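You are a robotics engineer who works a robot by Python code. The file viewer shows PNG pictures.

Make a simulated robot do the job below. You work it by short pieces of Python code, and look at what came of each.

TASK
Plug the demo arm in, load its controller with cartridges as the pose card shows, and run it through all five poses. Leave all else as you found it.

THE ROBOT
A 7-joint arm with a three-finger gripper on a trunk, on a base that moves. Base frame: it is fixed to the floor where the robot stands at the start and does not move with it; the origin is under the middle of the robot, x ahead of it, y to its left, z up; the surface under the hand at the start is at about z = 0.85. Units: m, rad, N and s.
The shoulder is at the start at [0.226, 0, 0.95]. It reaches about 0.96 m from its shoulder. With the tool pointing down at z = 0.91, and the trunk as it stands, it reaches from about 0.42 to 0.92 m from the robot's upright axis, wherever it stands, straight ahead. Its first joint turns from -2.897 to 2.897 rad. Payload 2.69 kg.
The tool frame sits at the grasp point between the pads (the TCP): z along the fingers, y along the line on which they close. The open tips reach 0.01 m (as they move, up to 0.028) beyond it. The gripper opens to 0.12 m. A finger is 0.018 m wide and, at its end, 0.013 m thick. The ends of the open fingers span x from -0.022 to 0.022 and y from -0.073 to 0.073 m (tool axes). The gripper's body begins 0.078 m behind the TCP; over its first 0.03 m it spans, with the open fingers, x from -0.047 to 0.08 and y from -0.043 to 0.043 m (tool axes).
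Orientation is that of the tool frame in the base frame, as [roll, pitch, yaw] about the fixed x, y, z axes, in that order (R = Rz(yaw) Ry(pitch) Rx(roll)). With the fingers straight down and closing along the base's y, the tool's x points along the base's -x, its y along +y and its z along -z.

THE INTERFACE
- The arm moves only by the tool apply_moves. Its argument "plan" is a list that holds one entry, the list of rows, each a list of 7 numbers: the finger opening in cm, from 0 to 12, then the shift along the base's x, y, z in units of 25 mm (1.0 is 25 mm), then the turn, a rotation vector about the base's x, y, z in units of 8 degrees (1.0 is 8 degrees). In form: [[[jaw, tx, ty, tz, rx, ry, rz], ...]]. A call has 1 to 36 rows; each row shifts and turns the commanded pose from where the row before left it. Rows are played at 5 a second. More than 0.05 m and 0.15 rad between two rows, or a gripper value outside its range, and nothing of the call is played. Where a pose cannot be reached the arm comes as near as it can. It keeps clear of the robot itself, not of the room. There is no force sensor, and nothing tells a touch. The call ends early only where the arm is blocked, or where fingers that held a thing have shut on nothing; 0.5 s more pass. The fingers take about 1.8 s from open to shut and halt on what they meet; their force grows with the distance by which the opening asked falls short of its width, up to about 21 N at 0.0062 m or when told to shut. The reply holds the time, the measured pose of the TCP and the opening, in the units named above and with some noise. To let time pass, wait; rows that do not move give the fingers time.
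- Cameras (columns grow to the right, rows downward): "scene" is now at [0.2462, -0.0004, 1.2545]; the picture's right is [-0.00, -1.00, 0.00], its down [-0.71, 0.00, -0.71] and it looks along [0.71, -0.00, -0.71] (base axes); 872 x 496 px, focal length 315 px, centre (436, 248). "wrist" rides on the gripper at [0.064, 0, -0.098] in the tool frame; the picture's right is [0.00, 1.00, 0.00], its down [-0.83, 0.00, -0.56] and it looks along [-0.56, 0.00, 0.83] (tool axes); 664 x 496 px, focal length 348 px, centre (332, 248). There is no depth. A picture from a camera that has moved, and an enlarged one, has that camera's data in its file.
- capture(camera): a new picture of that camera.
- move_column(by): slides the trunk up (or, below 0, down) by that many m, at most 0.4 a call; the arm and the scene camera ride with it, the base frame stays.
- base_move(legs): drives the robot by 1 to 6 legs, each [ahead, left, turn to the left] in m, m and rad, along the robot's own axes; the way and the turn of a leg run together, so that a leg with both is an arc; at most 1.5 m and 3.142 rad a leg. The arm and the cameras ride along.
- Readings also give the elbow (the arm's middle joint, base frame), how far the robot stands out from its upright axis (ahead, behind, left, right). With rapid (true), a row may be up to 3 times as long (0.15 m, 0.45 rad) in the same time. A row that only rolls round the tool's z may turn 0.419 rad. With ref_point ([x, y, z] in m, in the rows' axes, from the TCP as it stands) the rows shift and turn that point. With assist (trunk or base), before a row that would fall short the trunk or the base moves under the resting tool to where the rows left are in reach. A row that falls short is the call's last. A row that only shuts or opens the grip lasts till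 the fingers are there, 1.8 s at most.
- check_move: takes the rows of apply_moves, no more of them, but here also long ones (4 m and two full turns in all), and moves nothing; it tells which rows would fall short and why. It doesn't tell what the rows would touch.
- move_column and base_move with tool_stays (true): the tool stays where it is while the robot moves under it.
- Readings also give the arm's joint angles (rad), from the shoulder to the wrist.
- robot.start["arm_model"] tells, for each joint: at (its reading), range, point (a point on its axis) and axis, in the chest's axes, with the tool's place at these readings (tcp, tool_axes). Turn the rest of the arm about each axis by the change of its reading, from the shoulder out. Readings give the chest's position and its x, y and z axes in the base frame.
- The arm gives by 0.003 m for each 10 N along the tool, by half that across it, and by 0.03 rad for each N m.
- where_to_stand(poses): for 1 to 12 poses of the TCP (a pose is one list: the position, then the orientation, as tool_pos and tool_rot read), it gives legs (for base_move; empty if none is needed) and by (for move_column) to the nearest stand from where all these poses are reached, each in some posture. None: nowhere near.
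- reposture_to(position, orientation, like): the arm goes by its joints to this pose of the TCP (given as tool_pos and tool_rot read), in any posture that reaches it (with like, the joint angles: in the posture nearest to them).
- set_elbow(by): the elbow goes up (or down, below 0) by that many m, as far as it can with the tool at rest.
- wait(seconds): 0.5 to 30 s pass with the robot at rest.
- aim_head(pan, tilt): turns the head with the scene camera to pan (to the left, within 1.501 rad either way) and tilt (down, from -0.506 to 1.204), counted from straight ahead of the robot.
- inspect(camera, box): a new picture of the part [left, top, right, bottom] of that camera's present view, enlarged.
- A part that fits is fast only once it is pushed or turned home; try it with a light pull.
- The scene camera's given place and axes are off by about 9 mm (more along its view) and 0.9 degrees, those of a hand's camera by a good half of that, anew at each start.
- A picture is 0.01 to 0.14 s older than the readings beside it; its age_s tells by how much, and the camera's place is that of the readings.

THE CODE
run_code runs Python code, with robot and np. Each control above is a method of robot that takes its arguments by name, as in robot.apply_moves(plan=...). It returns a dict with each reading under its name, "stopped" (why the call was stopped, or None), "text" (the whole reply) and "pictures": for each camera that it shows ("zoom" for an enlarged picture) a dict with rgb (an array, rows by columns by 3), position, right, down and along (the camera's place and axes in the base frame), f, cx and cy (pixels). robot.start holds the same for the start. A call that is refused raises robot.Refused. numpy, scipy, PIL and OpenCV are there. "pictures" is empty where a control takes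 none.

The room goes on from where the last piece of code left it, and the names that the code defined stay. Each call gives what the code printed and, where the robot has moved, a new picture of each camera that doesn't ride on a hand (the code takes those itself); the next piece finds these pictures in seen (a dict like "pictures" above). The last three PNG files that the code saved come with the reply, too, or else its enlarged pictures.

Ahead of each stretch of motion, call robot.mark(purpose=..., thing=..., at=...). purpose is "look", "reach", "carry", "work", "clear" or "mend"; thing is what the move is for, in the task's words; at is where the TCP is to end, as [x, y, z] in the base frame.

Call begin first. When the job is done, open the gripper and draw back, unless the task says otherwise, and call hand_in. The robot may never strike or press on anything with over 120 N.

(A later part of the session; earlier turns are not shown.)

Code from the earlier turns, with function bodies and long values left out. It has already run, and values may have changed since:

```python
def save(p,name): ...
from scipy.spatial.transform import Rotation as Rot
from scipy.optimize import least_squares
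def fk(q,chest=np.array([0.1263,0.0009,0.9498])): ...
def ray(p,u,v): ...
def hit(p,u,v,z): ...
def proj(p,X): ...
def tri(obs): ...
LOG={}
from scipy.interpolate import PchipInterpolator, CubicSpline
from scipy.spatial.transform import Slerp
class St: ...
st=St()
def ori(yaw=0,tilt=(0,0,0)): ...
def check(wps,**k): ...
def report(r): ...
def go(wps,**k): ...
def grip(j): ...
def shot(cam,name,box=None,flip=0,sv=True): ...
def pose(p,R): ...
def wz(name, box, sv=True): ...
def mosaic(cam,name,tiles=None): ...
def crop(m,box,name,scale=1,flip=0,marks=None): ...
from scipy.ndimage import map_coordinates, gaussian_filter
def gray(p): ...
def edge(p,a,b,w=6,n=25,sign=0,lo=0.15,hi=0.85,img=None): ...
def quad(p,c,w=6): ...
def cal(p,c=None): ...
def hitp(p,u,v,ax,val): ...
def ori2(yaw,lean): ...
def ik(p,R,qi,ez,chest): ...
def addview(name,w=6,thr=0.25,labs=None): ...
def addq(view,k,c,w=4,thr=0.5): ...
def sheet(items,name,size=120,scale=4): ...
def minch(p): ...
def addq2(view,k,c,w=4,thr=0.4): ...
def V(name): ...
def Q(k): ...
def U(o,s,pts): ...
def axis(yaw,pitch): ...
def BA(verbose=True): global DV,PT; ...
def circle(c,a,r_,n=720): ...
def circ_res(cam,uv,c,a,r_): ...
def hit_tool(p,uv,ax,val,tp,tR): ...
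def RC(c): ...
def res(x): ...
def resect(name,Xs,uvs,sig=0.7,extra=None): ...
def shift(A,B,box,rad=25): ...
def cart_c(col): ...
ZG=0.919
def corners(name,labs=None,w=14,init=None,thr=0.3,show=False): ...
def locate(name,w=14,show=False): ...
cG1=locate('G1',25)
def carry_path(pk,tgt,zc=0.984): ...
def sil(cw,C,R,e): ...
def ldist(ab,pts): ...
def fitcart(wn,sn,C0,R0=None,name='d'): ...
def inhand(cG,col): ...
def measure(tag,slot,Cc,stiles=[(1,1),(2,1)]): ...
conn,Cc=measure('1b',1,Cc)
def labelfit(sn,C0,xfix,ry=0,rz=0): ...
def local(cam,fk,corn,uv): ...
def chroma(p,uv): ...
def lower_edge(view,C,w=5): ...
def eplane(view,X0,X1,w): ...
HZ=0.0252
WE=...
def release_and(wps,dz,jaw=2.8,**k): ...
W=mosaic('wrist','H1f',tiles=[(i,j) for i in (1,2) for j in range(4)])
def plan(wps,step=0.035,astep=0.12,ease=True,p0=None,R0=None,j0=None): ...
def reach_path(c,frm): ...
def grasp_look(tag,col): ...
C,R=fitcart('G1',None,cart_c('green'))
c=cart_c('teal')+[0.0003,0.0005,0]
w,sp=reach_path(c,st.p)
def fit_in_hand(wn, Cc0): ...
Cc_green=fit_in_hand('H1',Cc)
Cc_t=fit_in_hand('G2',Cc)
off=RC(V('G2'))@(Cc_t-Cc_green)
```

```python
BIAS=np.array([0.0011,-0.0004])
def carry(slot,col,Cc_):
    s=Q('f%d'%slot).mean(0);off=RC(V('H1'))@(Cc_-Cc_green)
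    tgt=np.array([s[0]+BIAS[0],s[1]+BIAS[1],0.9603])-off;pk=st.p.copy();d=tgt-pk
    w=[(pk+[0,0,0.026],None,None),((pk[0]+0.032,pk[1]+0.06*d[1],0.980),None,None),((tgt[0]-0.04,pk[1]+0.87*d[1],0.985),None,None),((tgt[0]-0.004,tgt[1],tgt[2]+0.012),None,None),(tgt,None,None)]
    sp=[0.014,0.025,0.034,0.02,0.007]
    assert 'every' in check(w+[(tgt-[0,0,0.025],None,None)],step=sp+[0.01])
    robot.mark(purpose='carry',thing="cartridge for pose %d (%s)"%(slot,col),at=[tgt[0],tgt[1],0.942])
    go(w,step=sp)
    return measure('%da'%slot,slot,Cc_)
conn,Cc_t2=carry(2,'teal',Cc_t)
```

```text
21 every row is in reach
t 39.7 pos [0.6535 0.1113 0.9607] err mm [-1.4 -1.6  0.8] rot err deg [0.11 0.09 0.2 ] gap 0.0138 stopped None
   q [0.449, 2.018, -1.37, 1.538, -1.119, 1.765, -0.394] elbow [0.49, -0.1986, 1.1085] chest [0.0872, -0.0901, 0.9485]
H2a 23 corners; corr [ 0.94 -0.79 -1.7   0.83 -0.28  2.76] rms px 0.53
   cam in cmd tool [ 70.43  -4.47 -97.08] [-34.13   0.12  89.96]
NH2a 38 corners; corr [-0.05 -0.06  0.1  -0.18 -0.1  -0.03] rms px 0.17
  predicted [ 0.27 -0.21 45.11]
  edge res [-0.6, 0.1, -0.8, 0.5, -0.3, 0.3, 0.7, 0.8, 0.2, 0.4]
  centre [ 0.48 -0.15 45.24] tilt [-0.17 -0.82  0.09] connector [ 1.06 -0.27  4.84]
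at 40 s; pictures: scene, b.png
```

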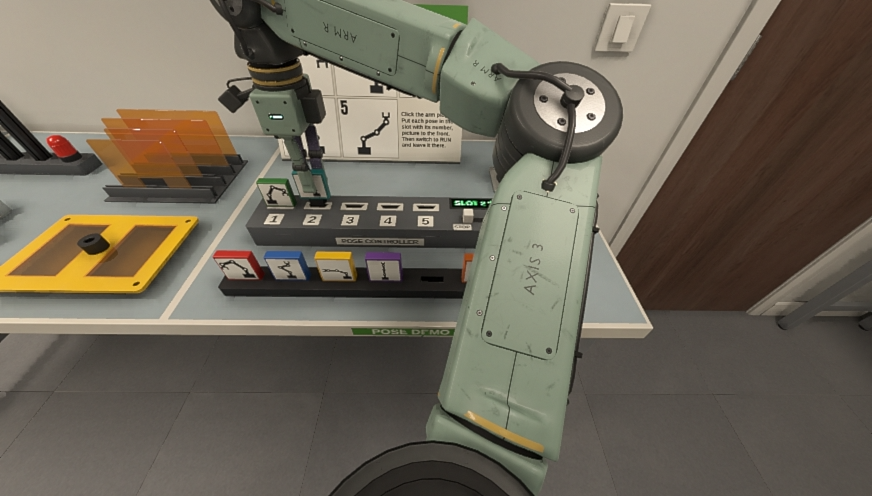

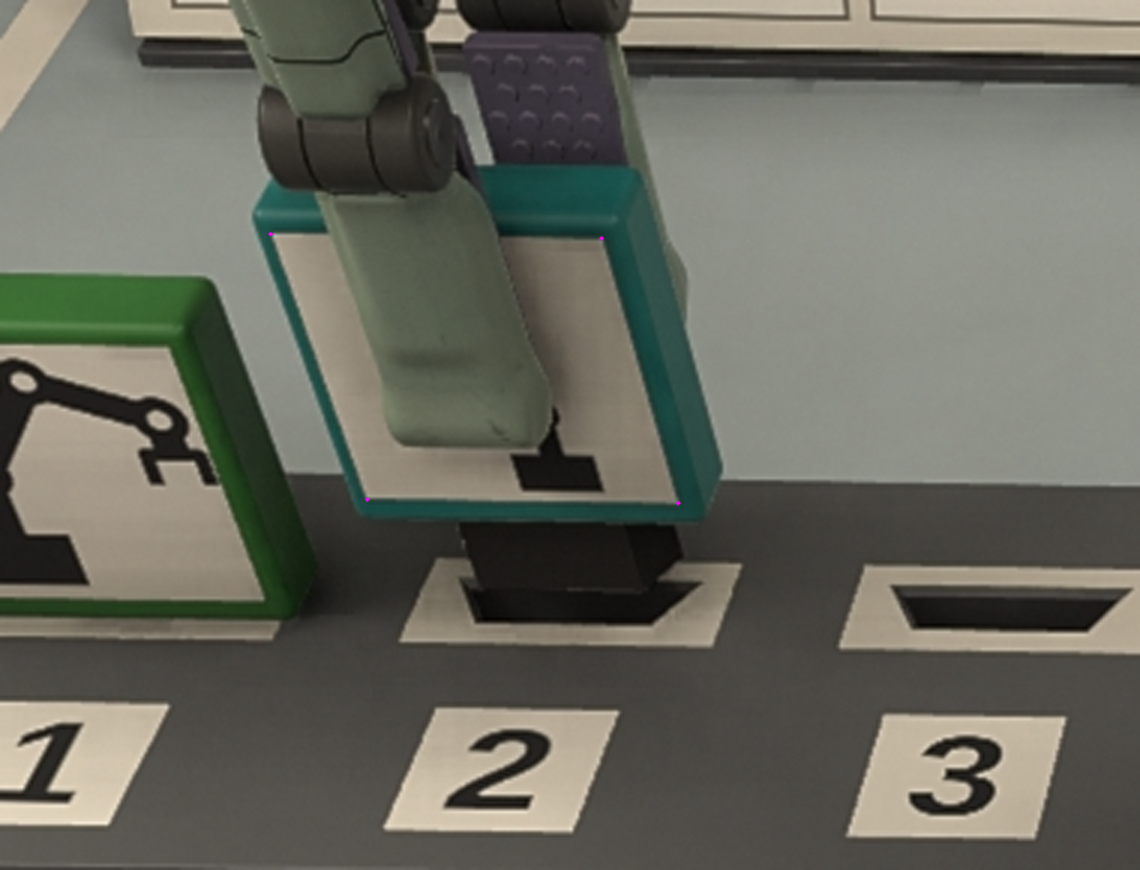

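```python
def press(slot,col,dx,dy,zc,Cc_,extra=0.0045):
    home=st.p+[dx,dy,0.0267-zc]
    robot.mark(purpose='work',thing="cartridge for pose %d (%s)"%(slot,col),at=home.tolist())
    go([(st.p+[dx,dy,-0.003],None,None),(home-[0,0,extra],None,None)],step=[0.003,0.0055],ease=False)
    st.home=home
    out=measure('%db'%slot,slot,Cc_);shot('scene','c',[430,180,530,237]);return out
conn,_=press(2,'teal',-0.0005,0.0001,0.0452,Cc_t2,0.0055)
```

```text
t 41.0 pos [0.6534 0.1106 0.9411] err mm [-1.  -2.4  5.2] rot err deg [ 0.11 -0.15  0.2 ] gap 0.0138 stopped None
   q [0.456, 1.995, -1.389, 1.576, -1.141, 1.733, -0.379] elbow [0.4944, -0.2045, 1.1053] chest [0.0866, -0.0908, 0.9504]
H2b 23 corners; corr [ 1.89 -0.49 -1.48  1.47  0.31  3.66] rms px 0.57
   cam in cmd tool [  70.86   -5.01 -102.58] [-34.06   0.35  90.02]
NH2b 36 corners; corr [-0.04 -0.02  0.28 -0.26 -0.06  0.01] rms px 0.19
  predicted [-0.15  0.53 26.66]
  edge res [-0.6, 0.3, -0.6, 0.4, 0.9, -0.2, 0.4, 1.0, 0.5, 0.3]
  centre [-0.13  0.58 26.67] tilt [ 0.27 -0.73  0.03] connector [  0.39   0.77 -13.73]
at 41 s; pictures: scene, b.png, c.png
```

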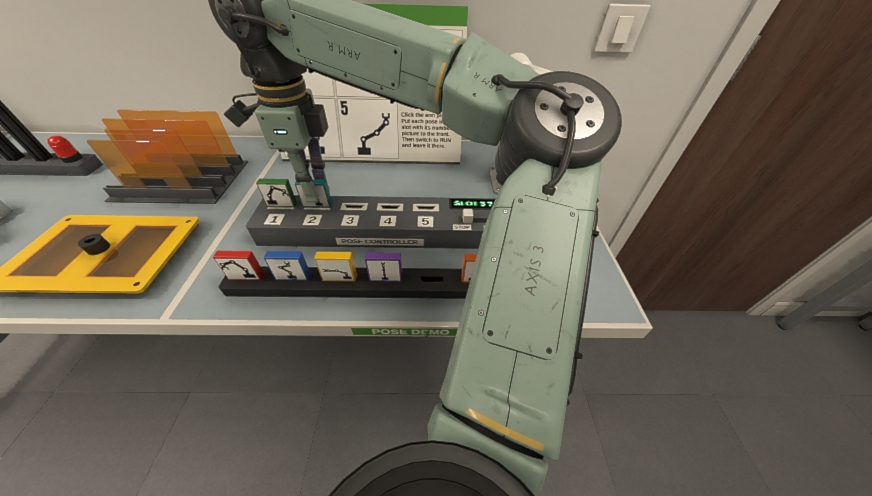

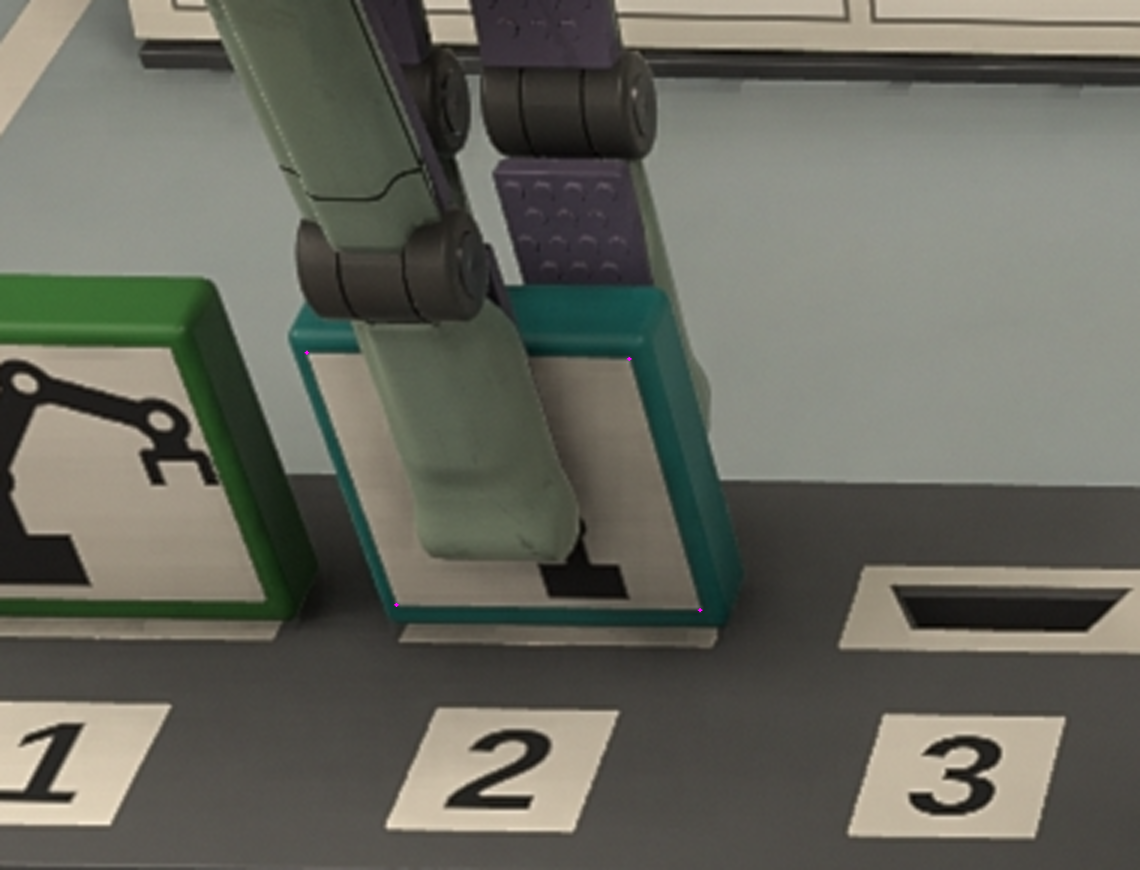

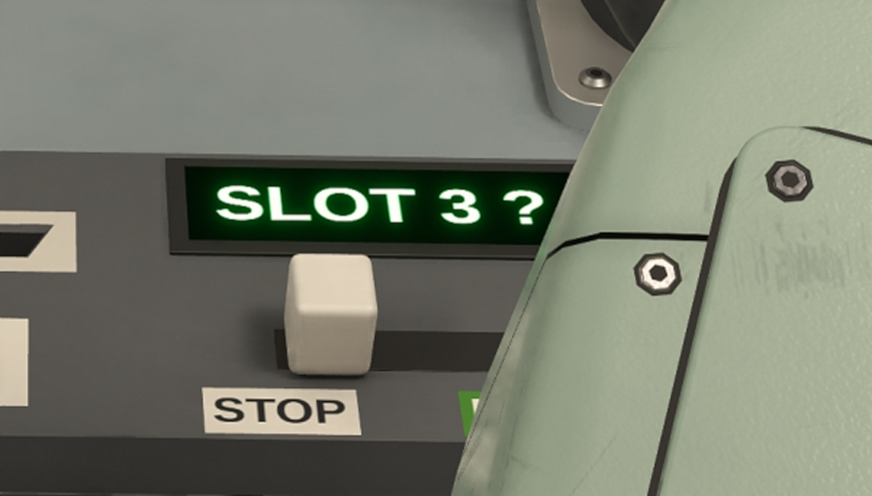

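```python
go([(st.home+[0,0,0.0027],None,None)],step=0.0045)
conn,_=measure('2c',2,Cc_t2);shot('scene','c',[430,180,530,237]);
```

```text
t 41.8 pos [0.6528 0.1113 0.9429] err mm [-1.6 -1.7 -1.2] rot err deg [0.11 0.03 0.14] gap 0.0138 stopped None
   q [0.456, 1.998, -1.386, 1.569, -1.136, 1.738, -0.382] elbow [0.495, -0.202, 1.1029] chest [0.0865, -0.0913, 0.9487]
H2c 23 corners; corr [ 1.31 -1.21  0.16  2.83  0.69  3.33] rms px 0.56
   cam in cmd tool [ 70.95  -4.5  -95.9 ] [-34.1    0.12  89.98]
NH2c 36 corners; corr [-0.11 -0.04  0.29 -0.21 -0.06 -0.1 ] rms px 0.17
  predicted [-0.06  0.52 28.22]
  edge res [-0.5, 0.1, -0.6, 0.4, -0.6, 0.1, 0.6, 0.9, 0.2, 0.3]
  centre [-0.04  0.53 28.24] tilt [ 0.   -0.52  0.1 ] connector [  0.33   0.53 -12.16]
at 42 s; pictures: scene, b.png, c.png
```

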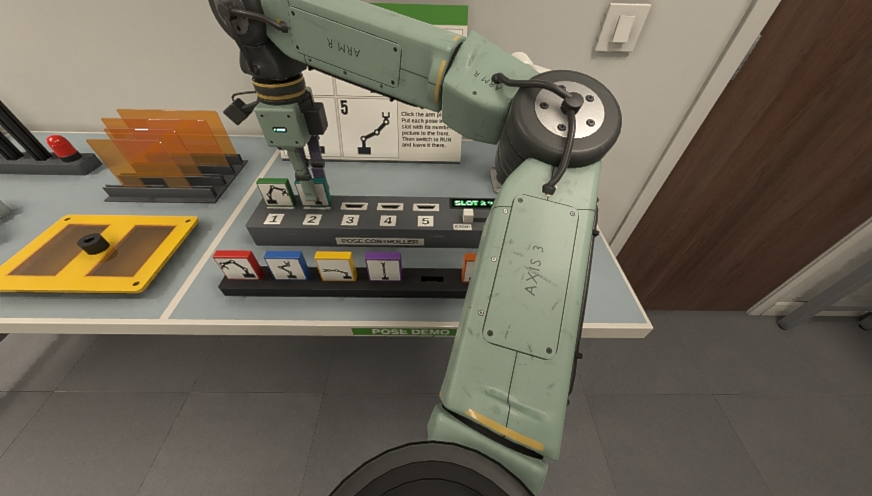

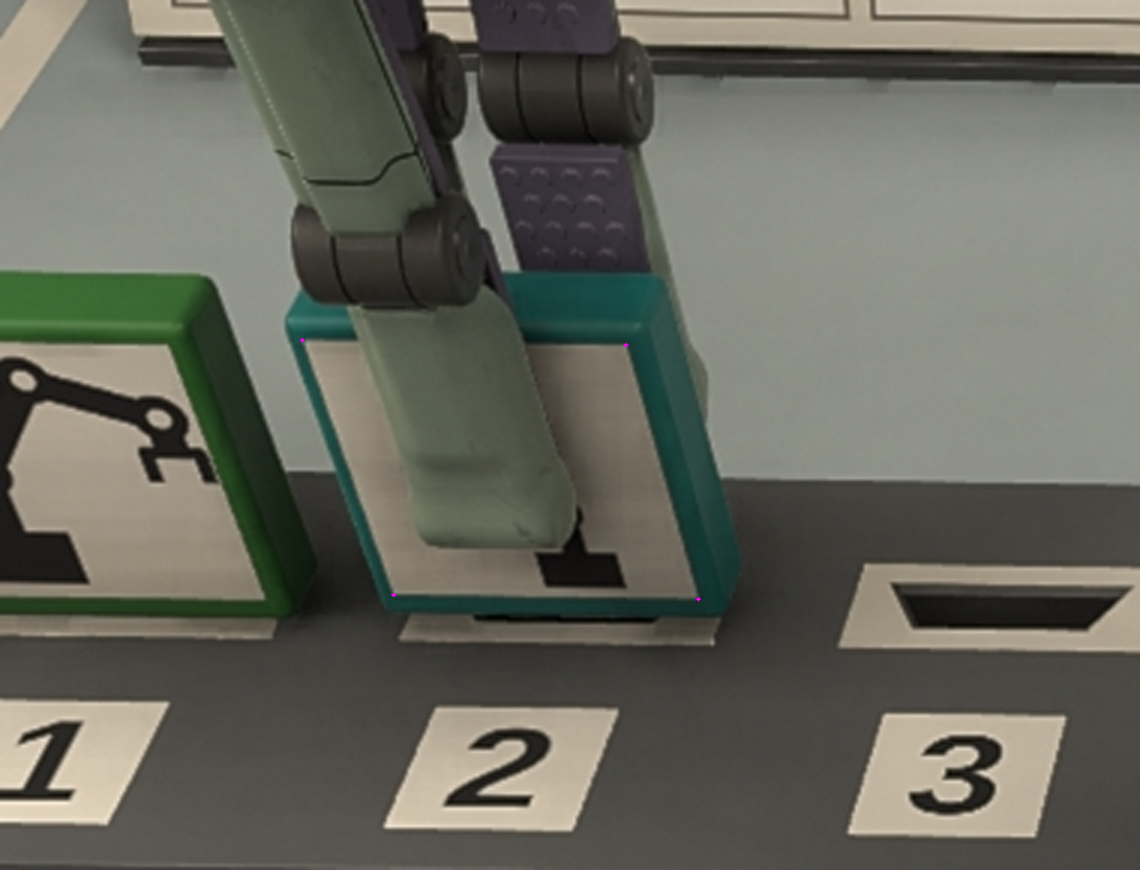

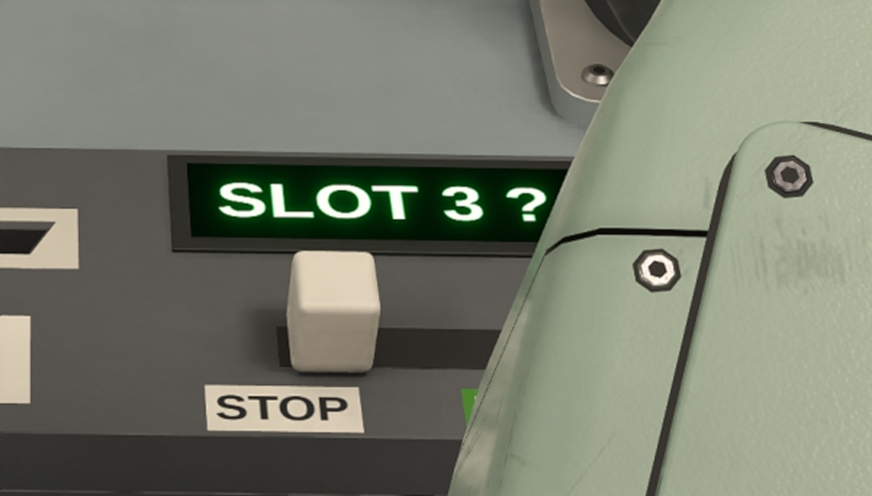

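```python
go([(st.home+[0,-0.0003,-0.0025],None,None)],step=0.003)
def next_cart(prev,slot,col,dz):
    c=cart_c(col)+[0.0006,0.0,0]
    p=st.p.copy();d=c[:2]-p[:2];d/=np.linalg.norm(d)
    w,sp=reach_path(c,p)
    w=[((p[0],p[1],0.977),None,None),((*(p[:2]+0.03*d),0.992),None,None)]+w;sp=[0.017,0.022]+sp
    assert 'every' in check(w,step=sp,j0=2.8)
    robot.mark(purpose='clear',thing=prev,at=[p[0],p[1],0.977])
    r=robot.apply_moves(plan=[[[2.8,0,0,dz/0.025,0,0,0]]]);st.p=st.p+[0,0,dz];st.j=2.8;report(r)
    assert r['finger_gap']>0.02
    robot.mark(purpose='reach',thing="cartridge for pose %d (%s)"%(slot,col),at=[c[0],c[1],ZG])
    r=go(w,step=sp)
    assert np.abs(st.mp-st.p).max()<0.003 and not r['stopped']
    grip(0)
    W=mosaic('wrist','G%d'%slot,tiles=[(i,j) for i in (1,2) for j in (1,2)]);crop(W,(600,0,2656,1600),'a',0.5)
    Cc_=fit_in_hand('G%d'%slot,Cc);print('offset vs green',RC(V('H1'))@(Cc_-Cc_green)*1000)
    shot('scene','c',[220,150,520,320]);return Cc_
Cc_y=next_cart('cartridge for pose 2 (teal)',3,'yellow',0.0025)
```

```text
t 42.4 pos [0.654  0.1127 0.9409] err mm [-0.4 -0.   2. ] rot err deg [ 0.11 -0.09  0.14] gap 0.0138 stopped None
   q [0.456, 1.995, -1.388, 1.574, -1.14, 1.735, -0.38] elbow [0.4956, -0.2043, 1.1029] chest [0.0862, -0.0914, 0.9491]
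13 every row is in reach
t 43.2 pos [0.6536 0.1118 0.9413] err mm [-0.8 -0.9 -0.1] rot err deg [ 0.11 -0.09  0.14] gap 0.0283 stopped None
   q [0.459, 1.995, -1.388, 1.578, -1.14, 1.733, -0.38] elbow [0.491, -0.2051, 1.1011] chest [0.0865, -0.0913, 0.9488]
t 46.2 pos [0.5085 0.0448 0.9177] err mm [-2.  -2.7 -1.3] rot err deg [ 0.17 -0.03  0.08] gap 0.0255 stopped None
   q [0.785, 1.92, -1.143, 2.15, -1.044, 1.707, -0.096] elbow [0.4464, -0.3065, 1.0851] chest [0.0865, -0.0913, 0.949]
t 46.9 pos [0.508  0.0454 0.9176] err mm [-2.5 -2.1 -1.4] rot err deg [ 0.17 -0.03  0.08] gap 0.0138 stopped None
   q [0.784, 1.922, -1.143, 2.149, -1.044, 1.705, -0.094] elbow [0.444, -0.3042, 1.0847] chest [0.0865, -0.0913, 0.949]
G3 res [-1.2, -0.5, -1.9, -1.0, -0.1, -0.1]
offset vs green [-0.2199 -0.8755  0.0601]
at 47 s; pictures: scene, a.png, c.png
```

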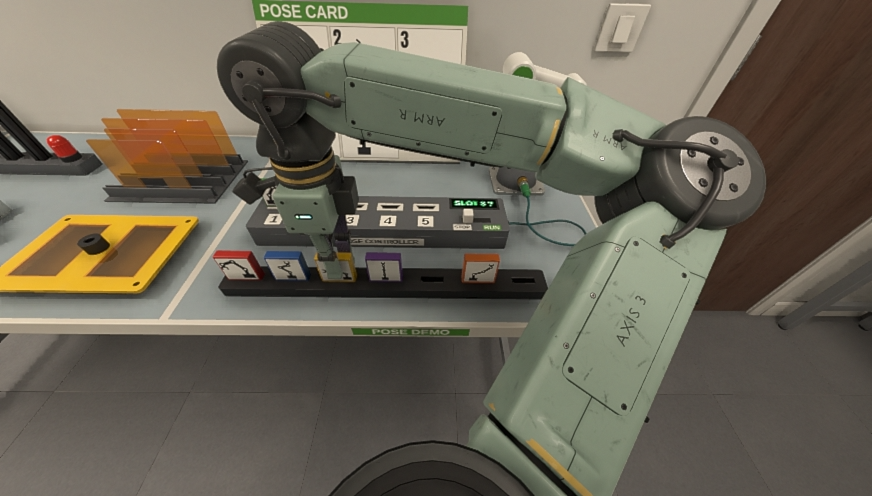

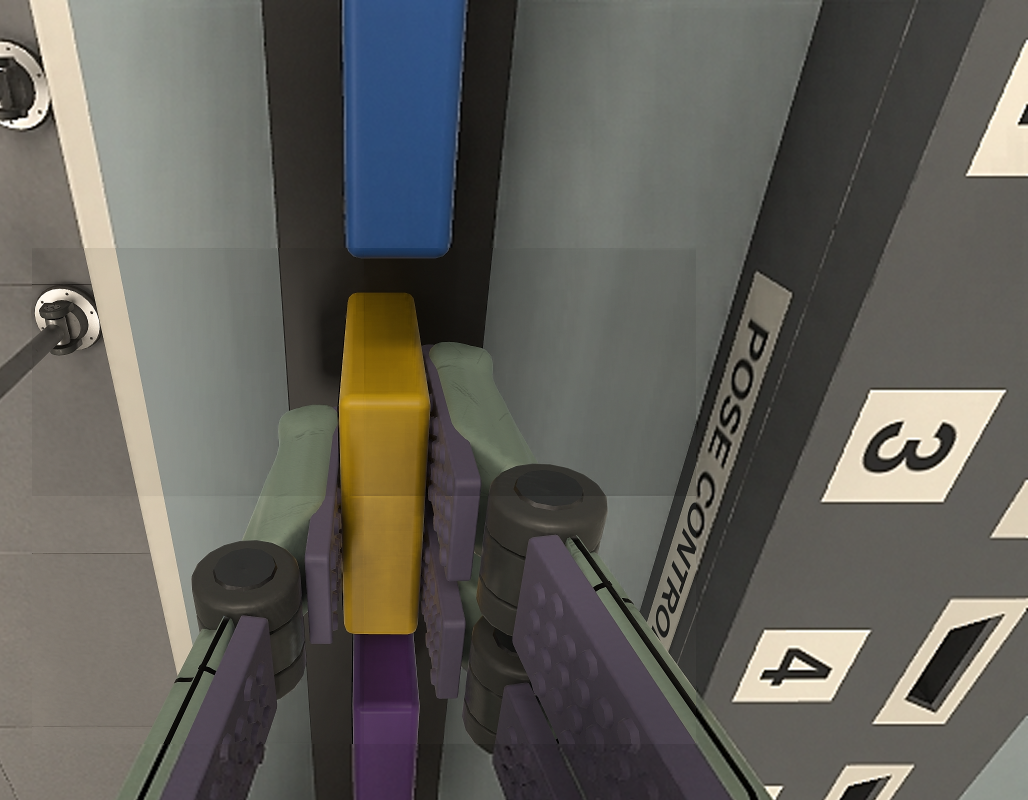

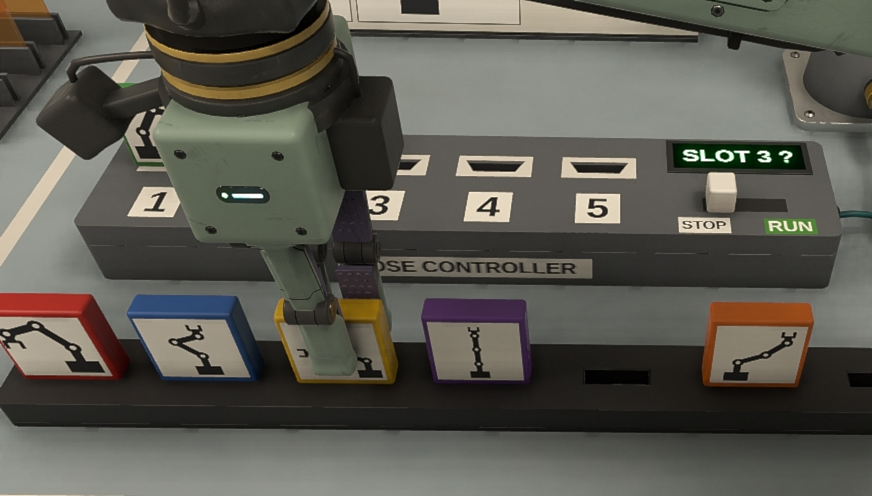

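```python
BIAS=np.array([0.0007,-0.0006])
conn,Cc_y2=carry(3,'yellow',Cc_y)
```

```text
14 every row is in reach
t 49.5 pos [0.6527 0.046  0.9585] err mm [-1.8 -1.7 -1.7] rot err deg [ 0.11  0.09 -0.03] gap 0.0138 stopped None
   q [0.606, 1.937, -1.265, 1.632, -1.171, 1.831, -0.436] elbow [0.4775, -0.2515, 1.0893] chest [0.0866, -0.0913, 0.949]
H3a 12 corners; corr [ 0.88 -1.08 -0.74  1.85 -0.65  2.96] rms px 0.28
   cam in cmd tool [ 69.89  -5.1  -95.7 ] [-34.08   0.16  90.04]
NH3a 33 corners; corr [-0.01 -0.06 -0.09 -0.12 -0.11 -0.17] rms px 0.2
  predicted [-0.76 -0.84 43.66]
  edge res [-0.1, 0.1, -0.6, 0.6, -0.1, 0.2, 0.1, 0.5, -0.3, -0.0]
  centre [-0.46 -0.79 43.75] tilt [-0.15 -0.75  0.1 ] connector [ 0.07 -0.9   3.35]
at 50 s; pictures: scene, b.png
```

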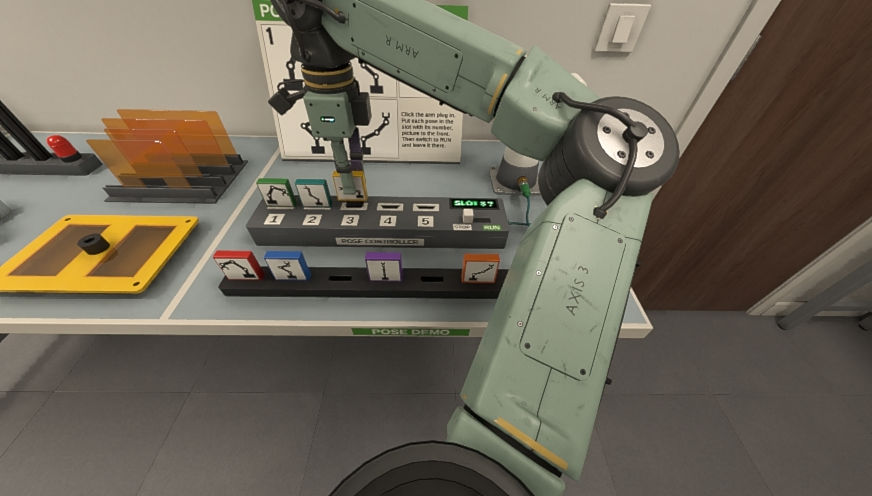

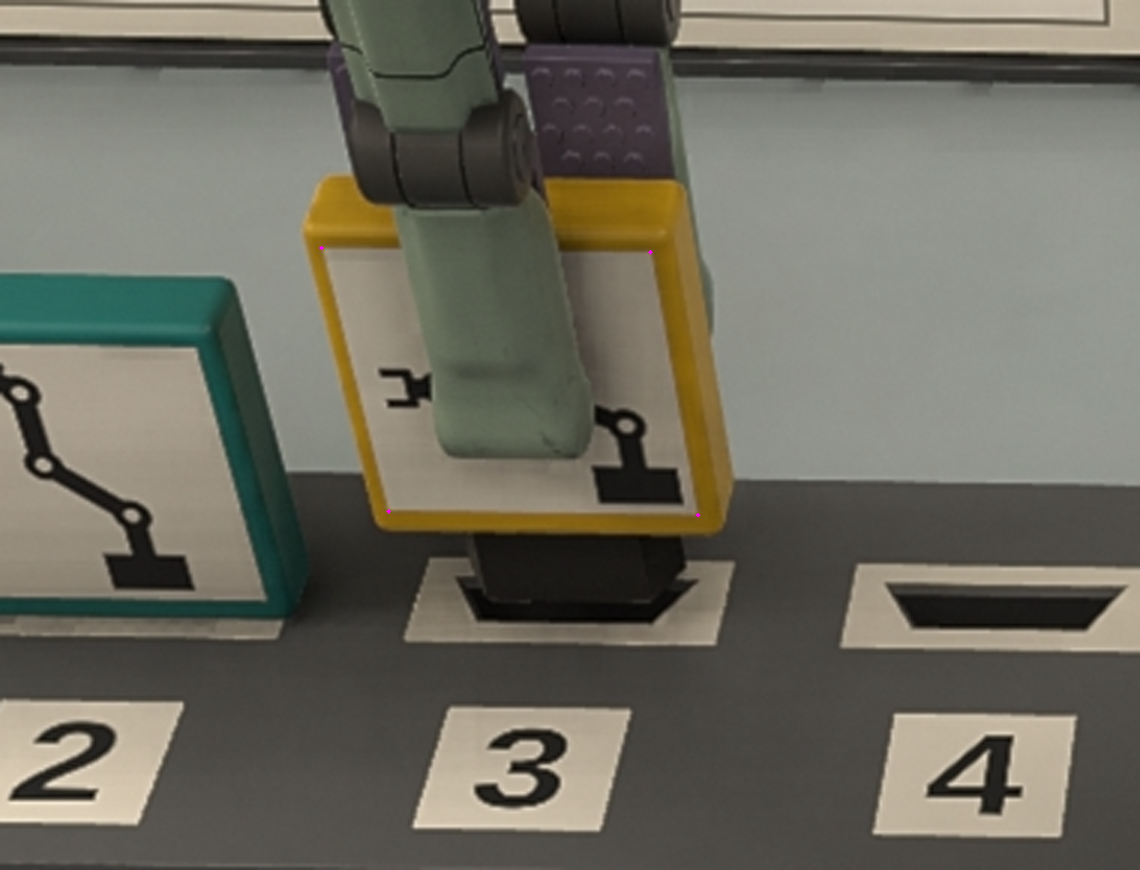

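```python
conn,_=press(3,'yellow',0.0002,0.0006,0.04375,Cc_y2,0.004)
```

```text
t 50.7 pos [0.655  0.0473 0.9415] err mm [ 0.3 -1.   2.3] rot err deg [0.17 0.09 0.2 ] gap 0.0138 stopped None
   q [0.607, 1.915, -1.286, 1.656, -1.19, 1.806, -0.428] elbow [0.4818, -0.2572, 1.0789] chest [0.0861, -0.0914, 0.9492]
H3b 13 corners; corr [ 0.64 -1.15 -1.85 -0.32  0.21  3.54] rms px 0.37
   cam in cmd tool [ 70.86  -4.65 -99.54] [-34.15   0.11  90.02]
NH3b 32 corners; corr [-0.19 -0.04  0.47 -0.2  -0.06 -0.28] rms px 0.17
  predicted [ 0.11  0.64 26.62]
  edge res [0.1, 0.3, -1.1, 0.8, -5.6, 1.0, 0.5, -0.2, -0.7, 1.0]
  centre [ 0.03  0.35 26.54] tilt [-1.61 -0.29 -0.14] connector [  0.24  -0.78 -13.85]
at 51 s; pictures: scene, b.png, c.png
```

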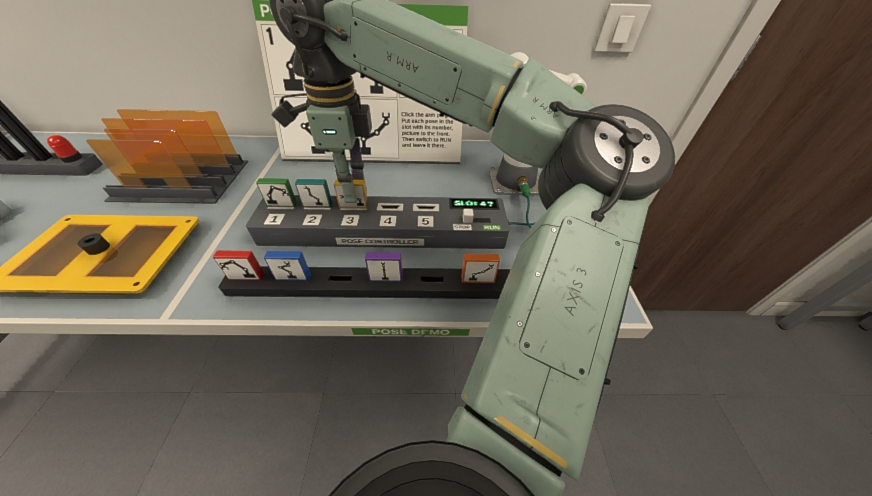

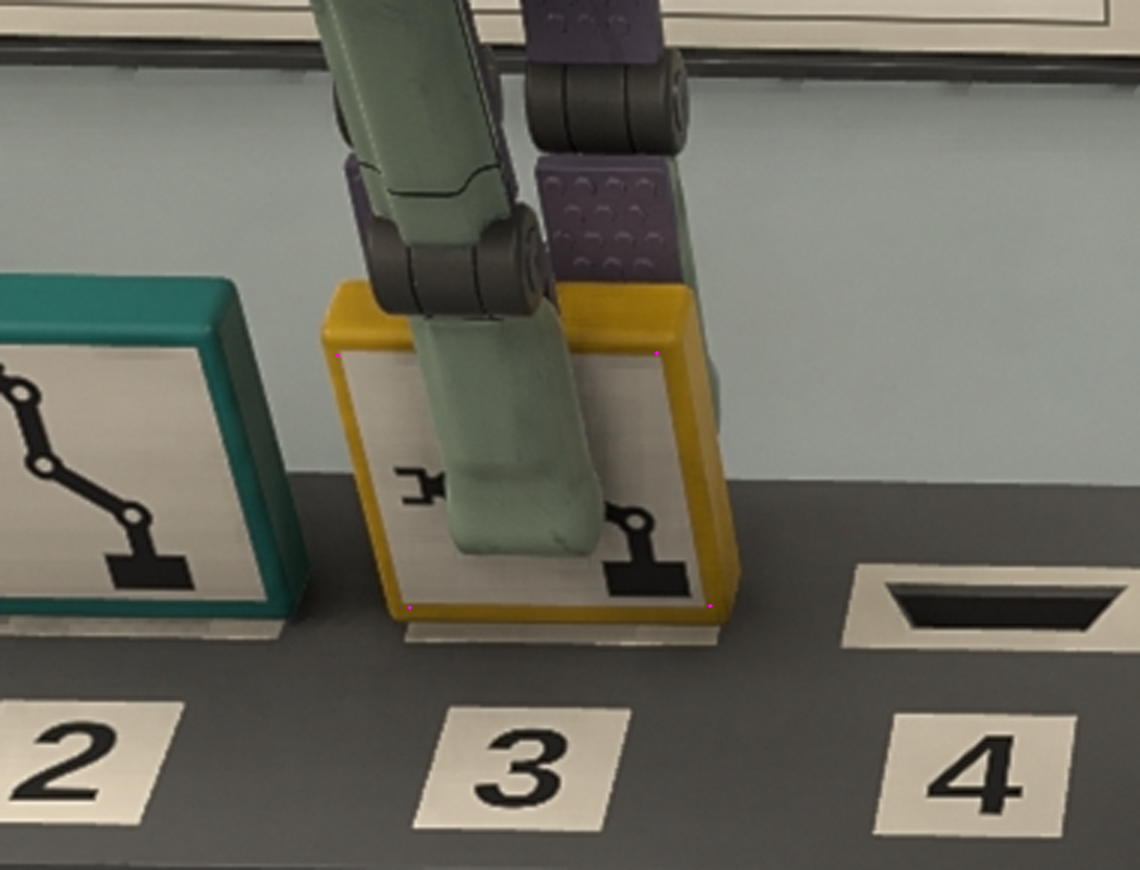

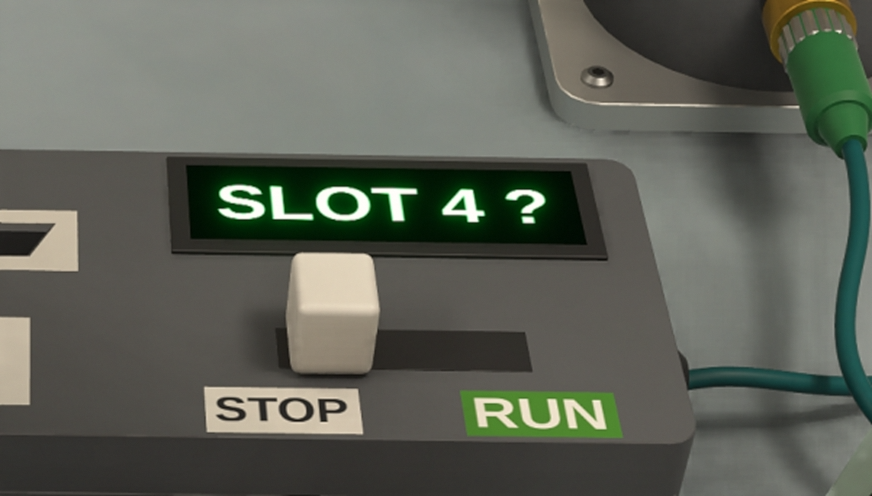

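```python
def next_cart(prev,slot,col,dz):
    c=cart_c(col)+[0.0008,0.0,0]
    p=st.p.copy();d=c[:2]-p[:2];d/=np.linalg.norm(d)
    w,sp=reach_path(c,p)
    w=[((p[0],p[1],0.977),None,None),((*(p[:2]+0.03*d),0.992),None,None)]+w;sp=[0.017,0.022]+sp
    assert 'every' in check(w,step=sp,j0=2.8)
    robot.mark(purpose='clear',thing=prev,at=[p[0],p[1],0.977])
    r=robot.apply_moves(plan=[[[2.8,0,0,dz/0.025,0,0,0]]]);st.p=st.p+[0,0,dz];st.j=2.8;report(r)
    assert r['finger_gap']>0.02
    robot.mark(purpose='reach',thing="cartridge for pose %d (%s)"%(slot,col),at=[c[0],c[1],ZG])
    r=go(w,step=sp)
    assert np.abs(st.mp-st.p).max()<0.004 and not r['stopped']
    grip(0)
    W=mosaic('wrist','G%d'%slot,tiles=[(i,j) for i in (1,2) for j in (1,2)]);crop(W,(600,0,2656,1600),'a',0.5)
    Cc_=fit_in_hand('G%d'%slot,Cc);print('offset vs green',RC(V('H1'))@(Cc_-Cc_green)*1000)
    shot('scene','c',[220,150,520,320]);return Cc_
Cc_b=next_cart('cartridge for pose 3 (yellow)',4,'blue',0.0025)
```

```text
13 every row is in reach
t 51.5 pos [0.6541 0.0471 0.9402] err mm [-0.6 -1.2 -1.5] rot err deg [0.17 0.09 0.2 ] gap 0.0285 stopped None
   q [0.609, 1.915, -1.286, 1.66, -1.19, 1.805, -0.428] elbow [0.481, -0.2532, 1.0766] chest [0.0866, -0.0913, 0.949]
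t 54.5 pos [0.5087 0.1176 0.9214] err mm [-2.1  0.2  2.4] rot err deg [-0.06 -0.03  0.14] gap 0.026 stopped None
   q [0.569, 1.984, -1.229, 2.042, -1.049, 1.665, -0.002] elbow [0.4783, -0.2416, 1.1039] chest [0.0865, -0.0913, 0.949]
t 55.2 pos [0.5087 0.1176 0.9213] err mm [-2.1  0.2  2.3] rot err deg [-0.06 -0.03  0.14] gap 0.0143 stopped None
   q [0.569, 1.983, -1.229, 2.042, -1.049, 1.665, -0.002] elbow [0.4783, -0.2416, 1.1039] chest [0.0865, -0.0913, 0.949]
G4 res [-1.7, -0.7, -1.7, -0.6, -0.1, -0.0]
offset vs green [ 0.1012 -1.8327 -1.3239]
at 55 s; pictures: scene, a.png, c.png
```

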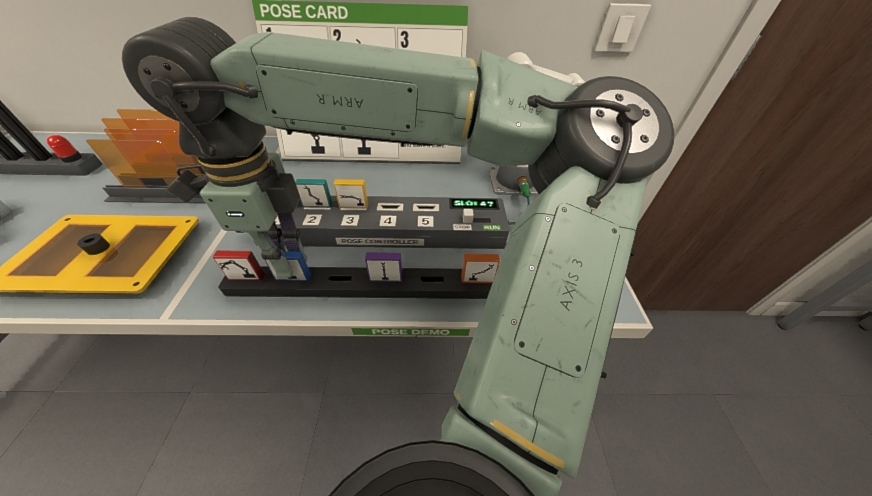

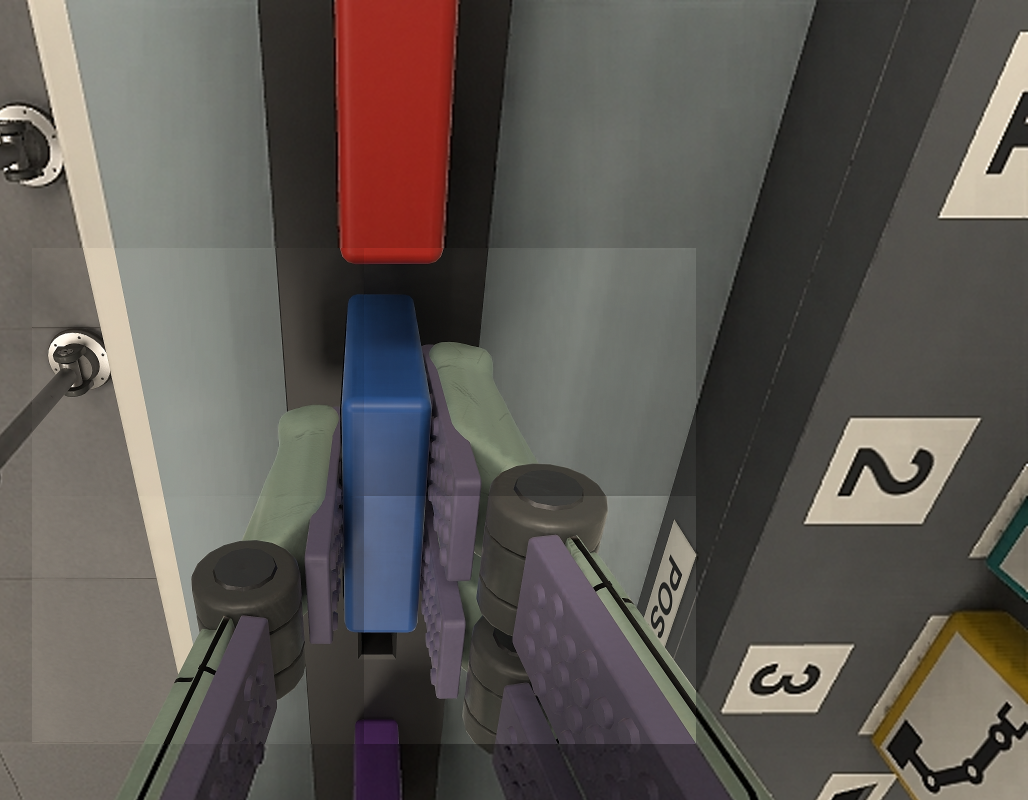

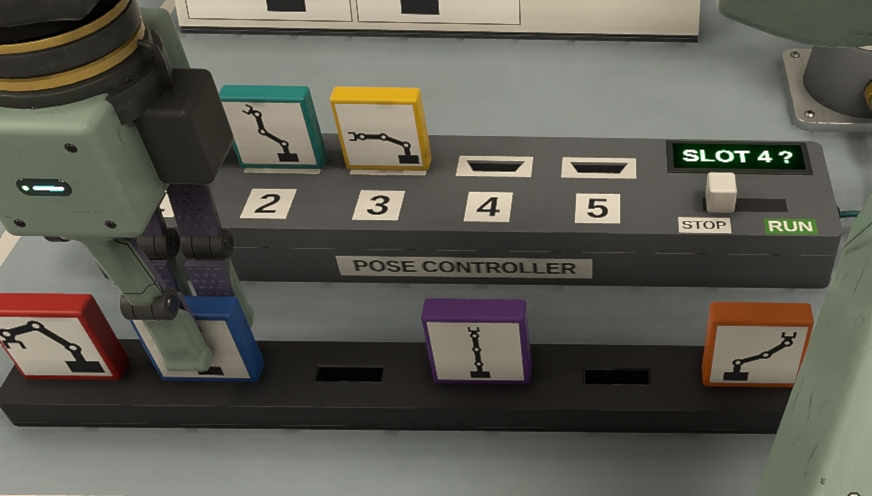

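```python
def carry(slot,col,Cc_):
    s=Q('f%d'%slot).mean(0);off=RC(V('H1'))@(Cc_-Cc_green)
    tgt=np.array([s[0]+BIAS[0],s[1]+BIAS[1],0.9606])-off;pk=st.p.copy();d=tgt-pk
    w=[(pk+[0,0,0.028],None,None),((pk[0]+0.032,pk[1]+0.12*d[1],0.981),None,None),((tgt[0]-0.04,pk[1]+0.95*d[1],0.986),None,None),((tgt[0]-0.004,tgt[1],tgt[2]+0.012),None,None),(tgt,None,None)]
    sp=[0.014,0.025,0.032,0.02,0.007]
    assert 'every' in check(w+[(tgt-[0,0,0.025],None,None)],step=sp+[0.01])
    robot.mark(purpose='carry',thing="cartridge for pose %d (%s)"%(slot,col),at=[tgt[0],tgt[1],0.942])
    go(w,step=sp)
    return measure('%da'%slot,slot,Cc_)
conn,Cc_b2=carry(4,'blue',Cc_b);crop(LOG['H4a'],(660,0,2000,1984),'a',0.5)
```

```text
16 every row is in reach
t 58.3 pos [ 0.6523 -0.0172  0.9619] err mm [-1.8 -2.  -0. ] rot err deg [0.   0.09 0.08] gap 0.0143 stopped None
   q [0.744, 1.899, -1.208, 1.677, -1.187, 1.876, -0.518] elbow [0.4572, -0.2951, 1.0796] chest [0.0865, -0.0913, 0.949]
H4a 7 corners; corr [ 1.24 -1.47 -2.2   0.9   0.08  1.67] rms px 0.32
   cam in cmd tool [ 71.11  -5.06 -96.61] [-34.22   0.06  90.02]
NH4a 30 corners; corr [-0.04 -0.07  0.08 -0.05 -0.08 -0.21] rms px 0.18
  predicted [-0.91  0.07 45.06]
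  edge res [-0.4, 0.0, -0.7, 0.6, -0.1, 0.4, 1.0, 1.2, 0.0, 0.1]
  centre [-0.95  0.14 45.2 ] tilt [ 0.12 -0.17 -0.16] connector [-0.83  0.23  4.8 ]
at 58 s; pictures: scene, b.png, a.png
```

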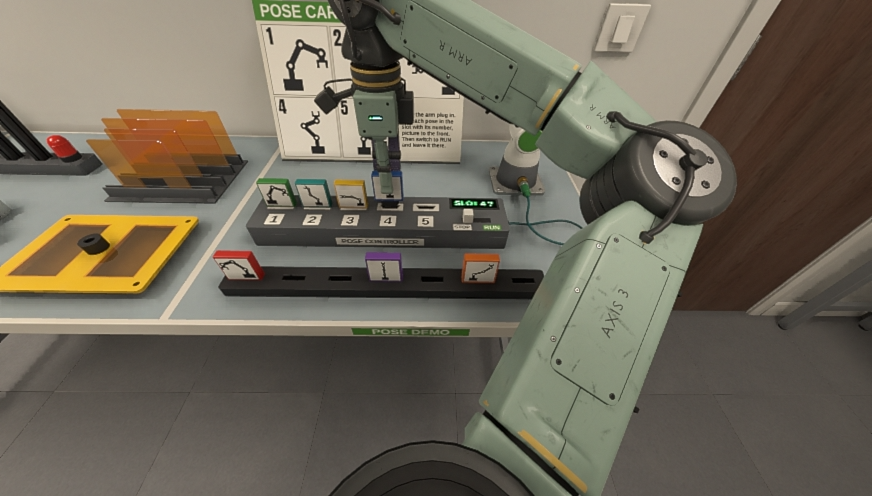

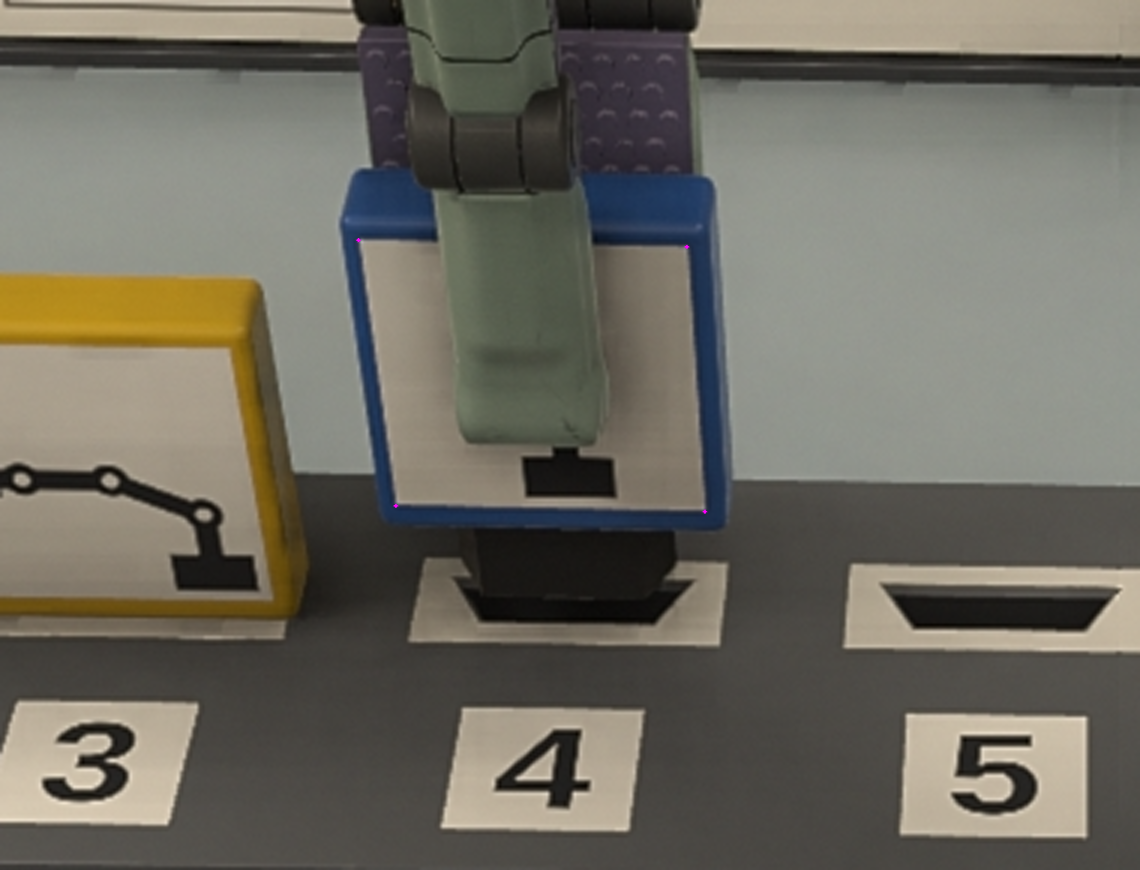

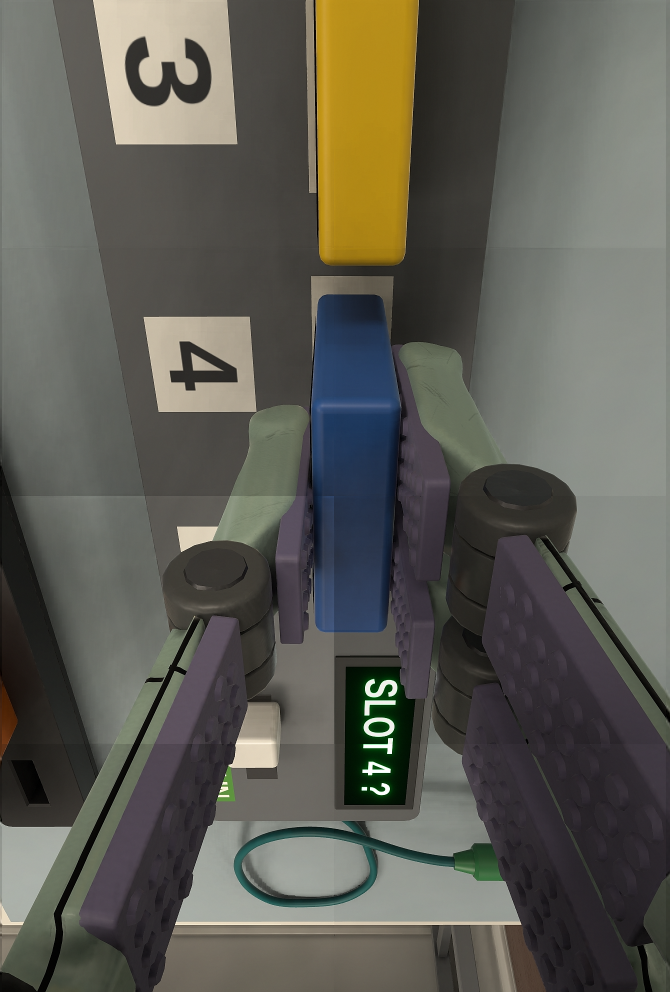

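```python
conn,_=press(4,'blue',0.0008,-0.0004,0.0452,Cc_b2,0.0035)
```

```text
t 59.6 pos [ 0.654  -0.0162  0.9435] err mm [-0.9 -0.6  3.6] rot err deg [ 0.17 -0.09  0.08] gap 0.0143 stopped None
   q [0.75, 1.873, -1.23, 1.709, -1.211, 1.848, -0.511] elbow [0.4538, -0.2997, 1.0694] chest [0.0857, -0.0908, 0.9496]
H4b 8 corners; corr [ 2.12 -0.82 -1.94  0.7  -0.73  1.51] rms px 0.33
   cam in cmd tool [  71.44   -5.17 -100.26] [-34.12   0.25  90.06]
NH4b 28 corners; corr [ 0.03  0.03  0.28 -0.28 -0.05  0.11] rms px 0.18
  predicted [ 0.09  0.28 26.73]
  edge res [0.3, -0.1, -1.0, 0.9, -5.5, 0.8, 1.0, -0.1, -0.4, 1.4]
  centre [ 0.04 -0.01 26.51] tilt [-1.43 -0.29 -0.32] connector [  0.24  -1.01 -13.88]
at 60 s; pictures: scene, b.png, c.png
```

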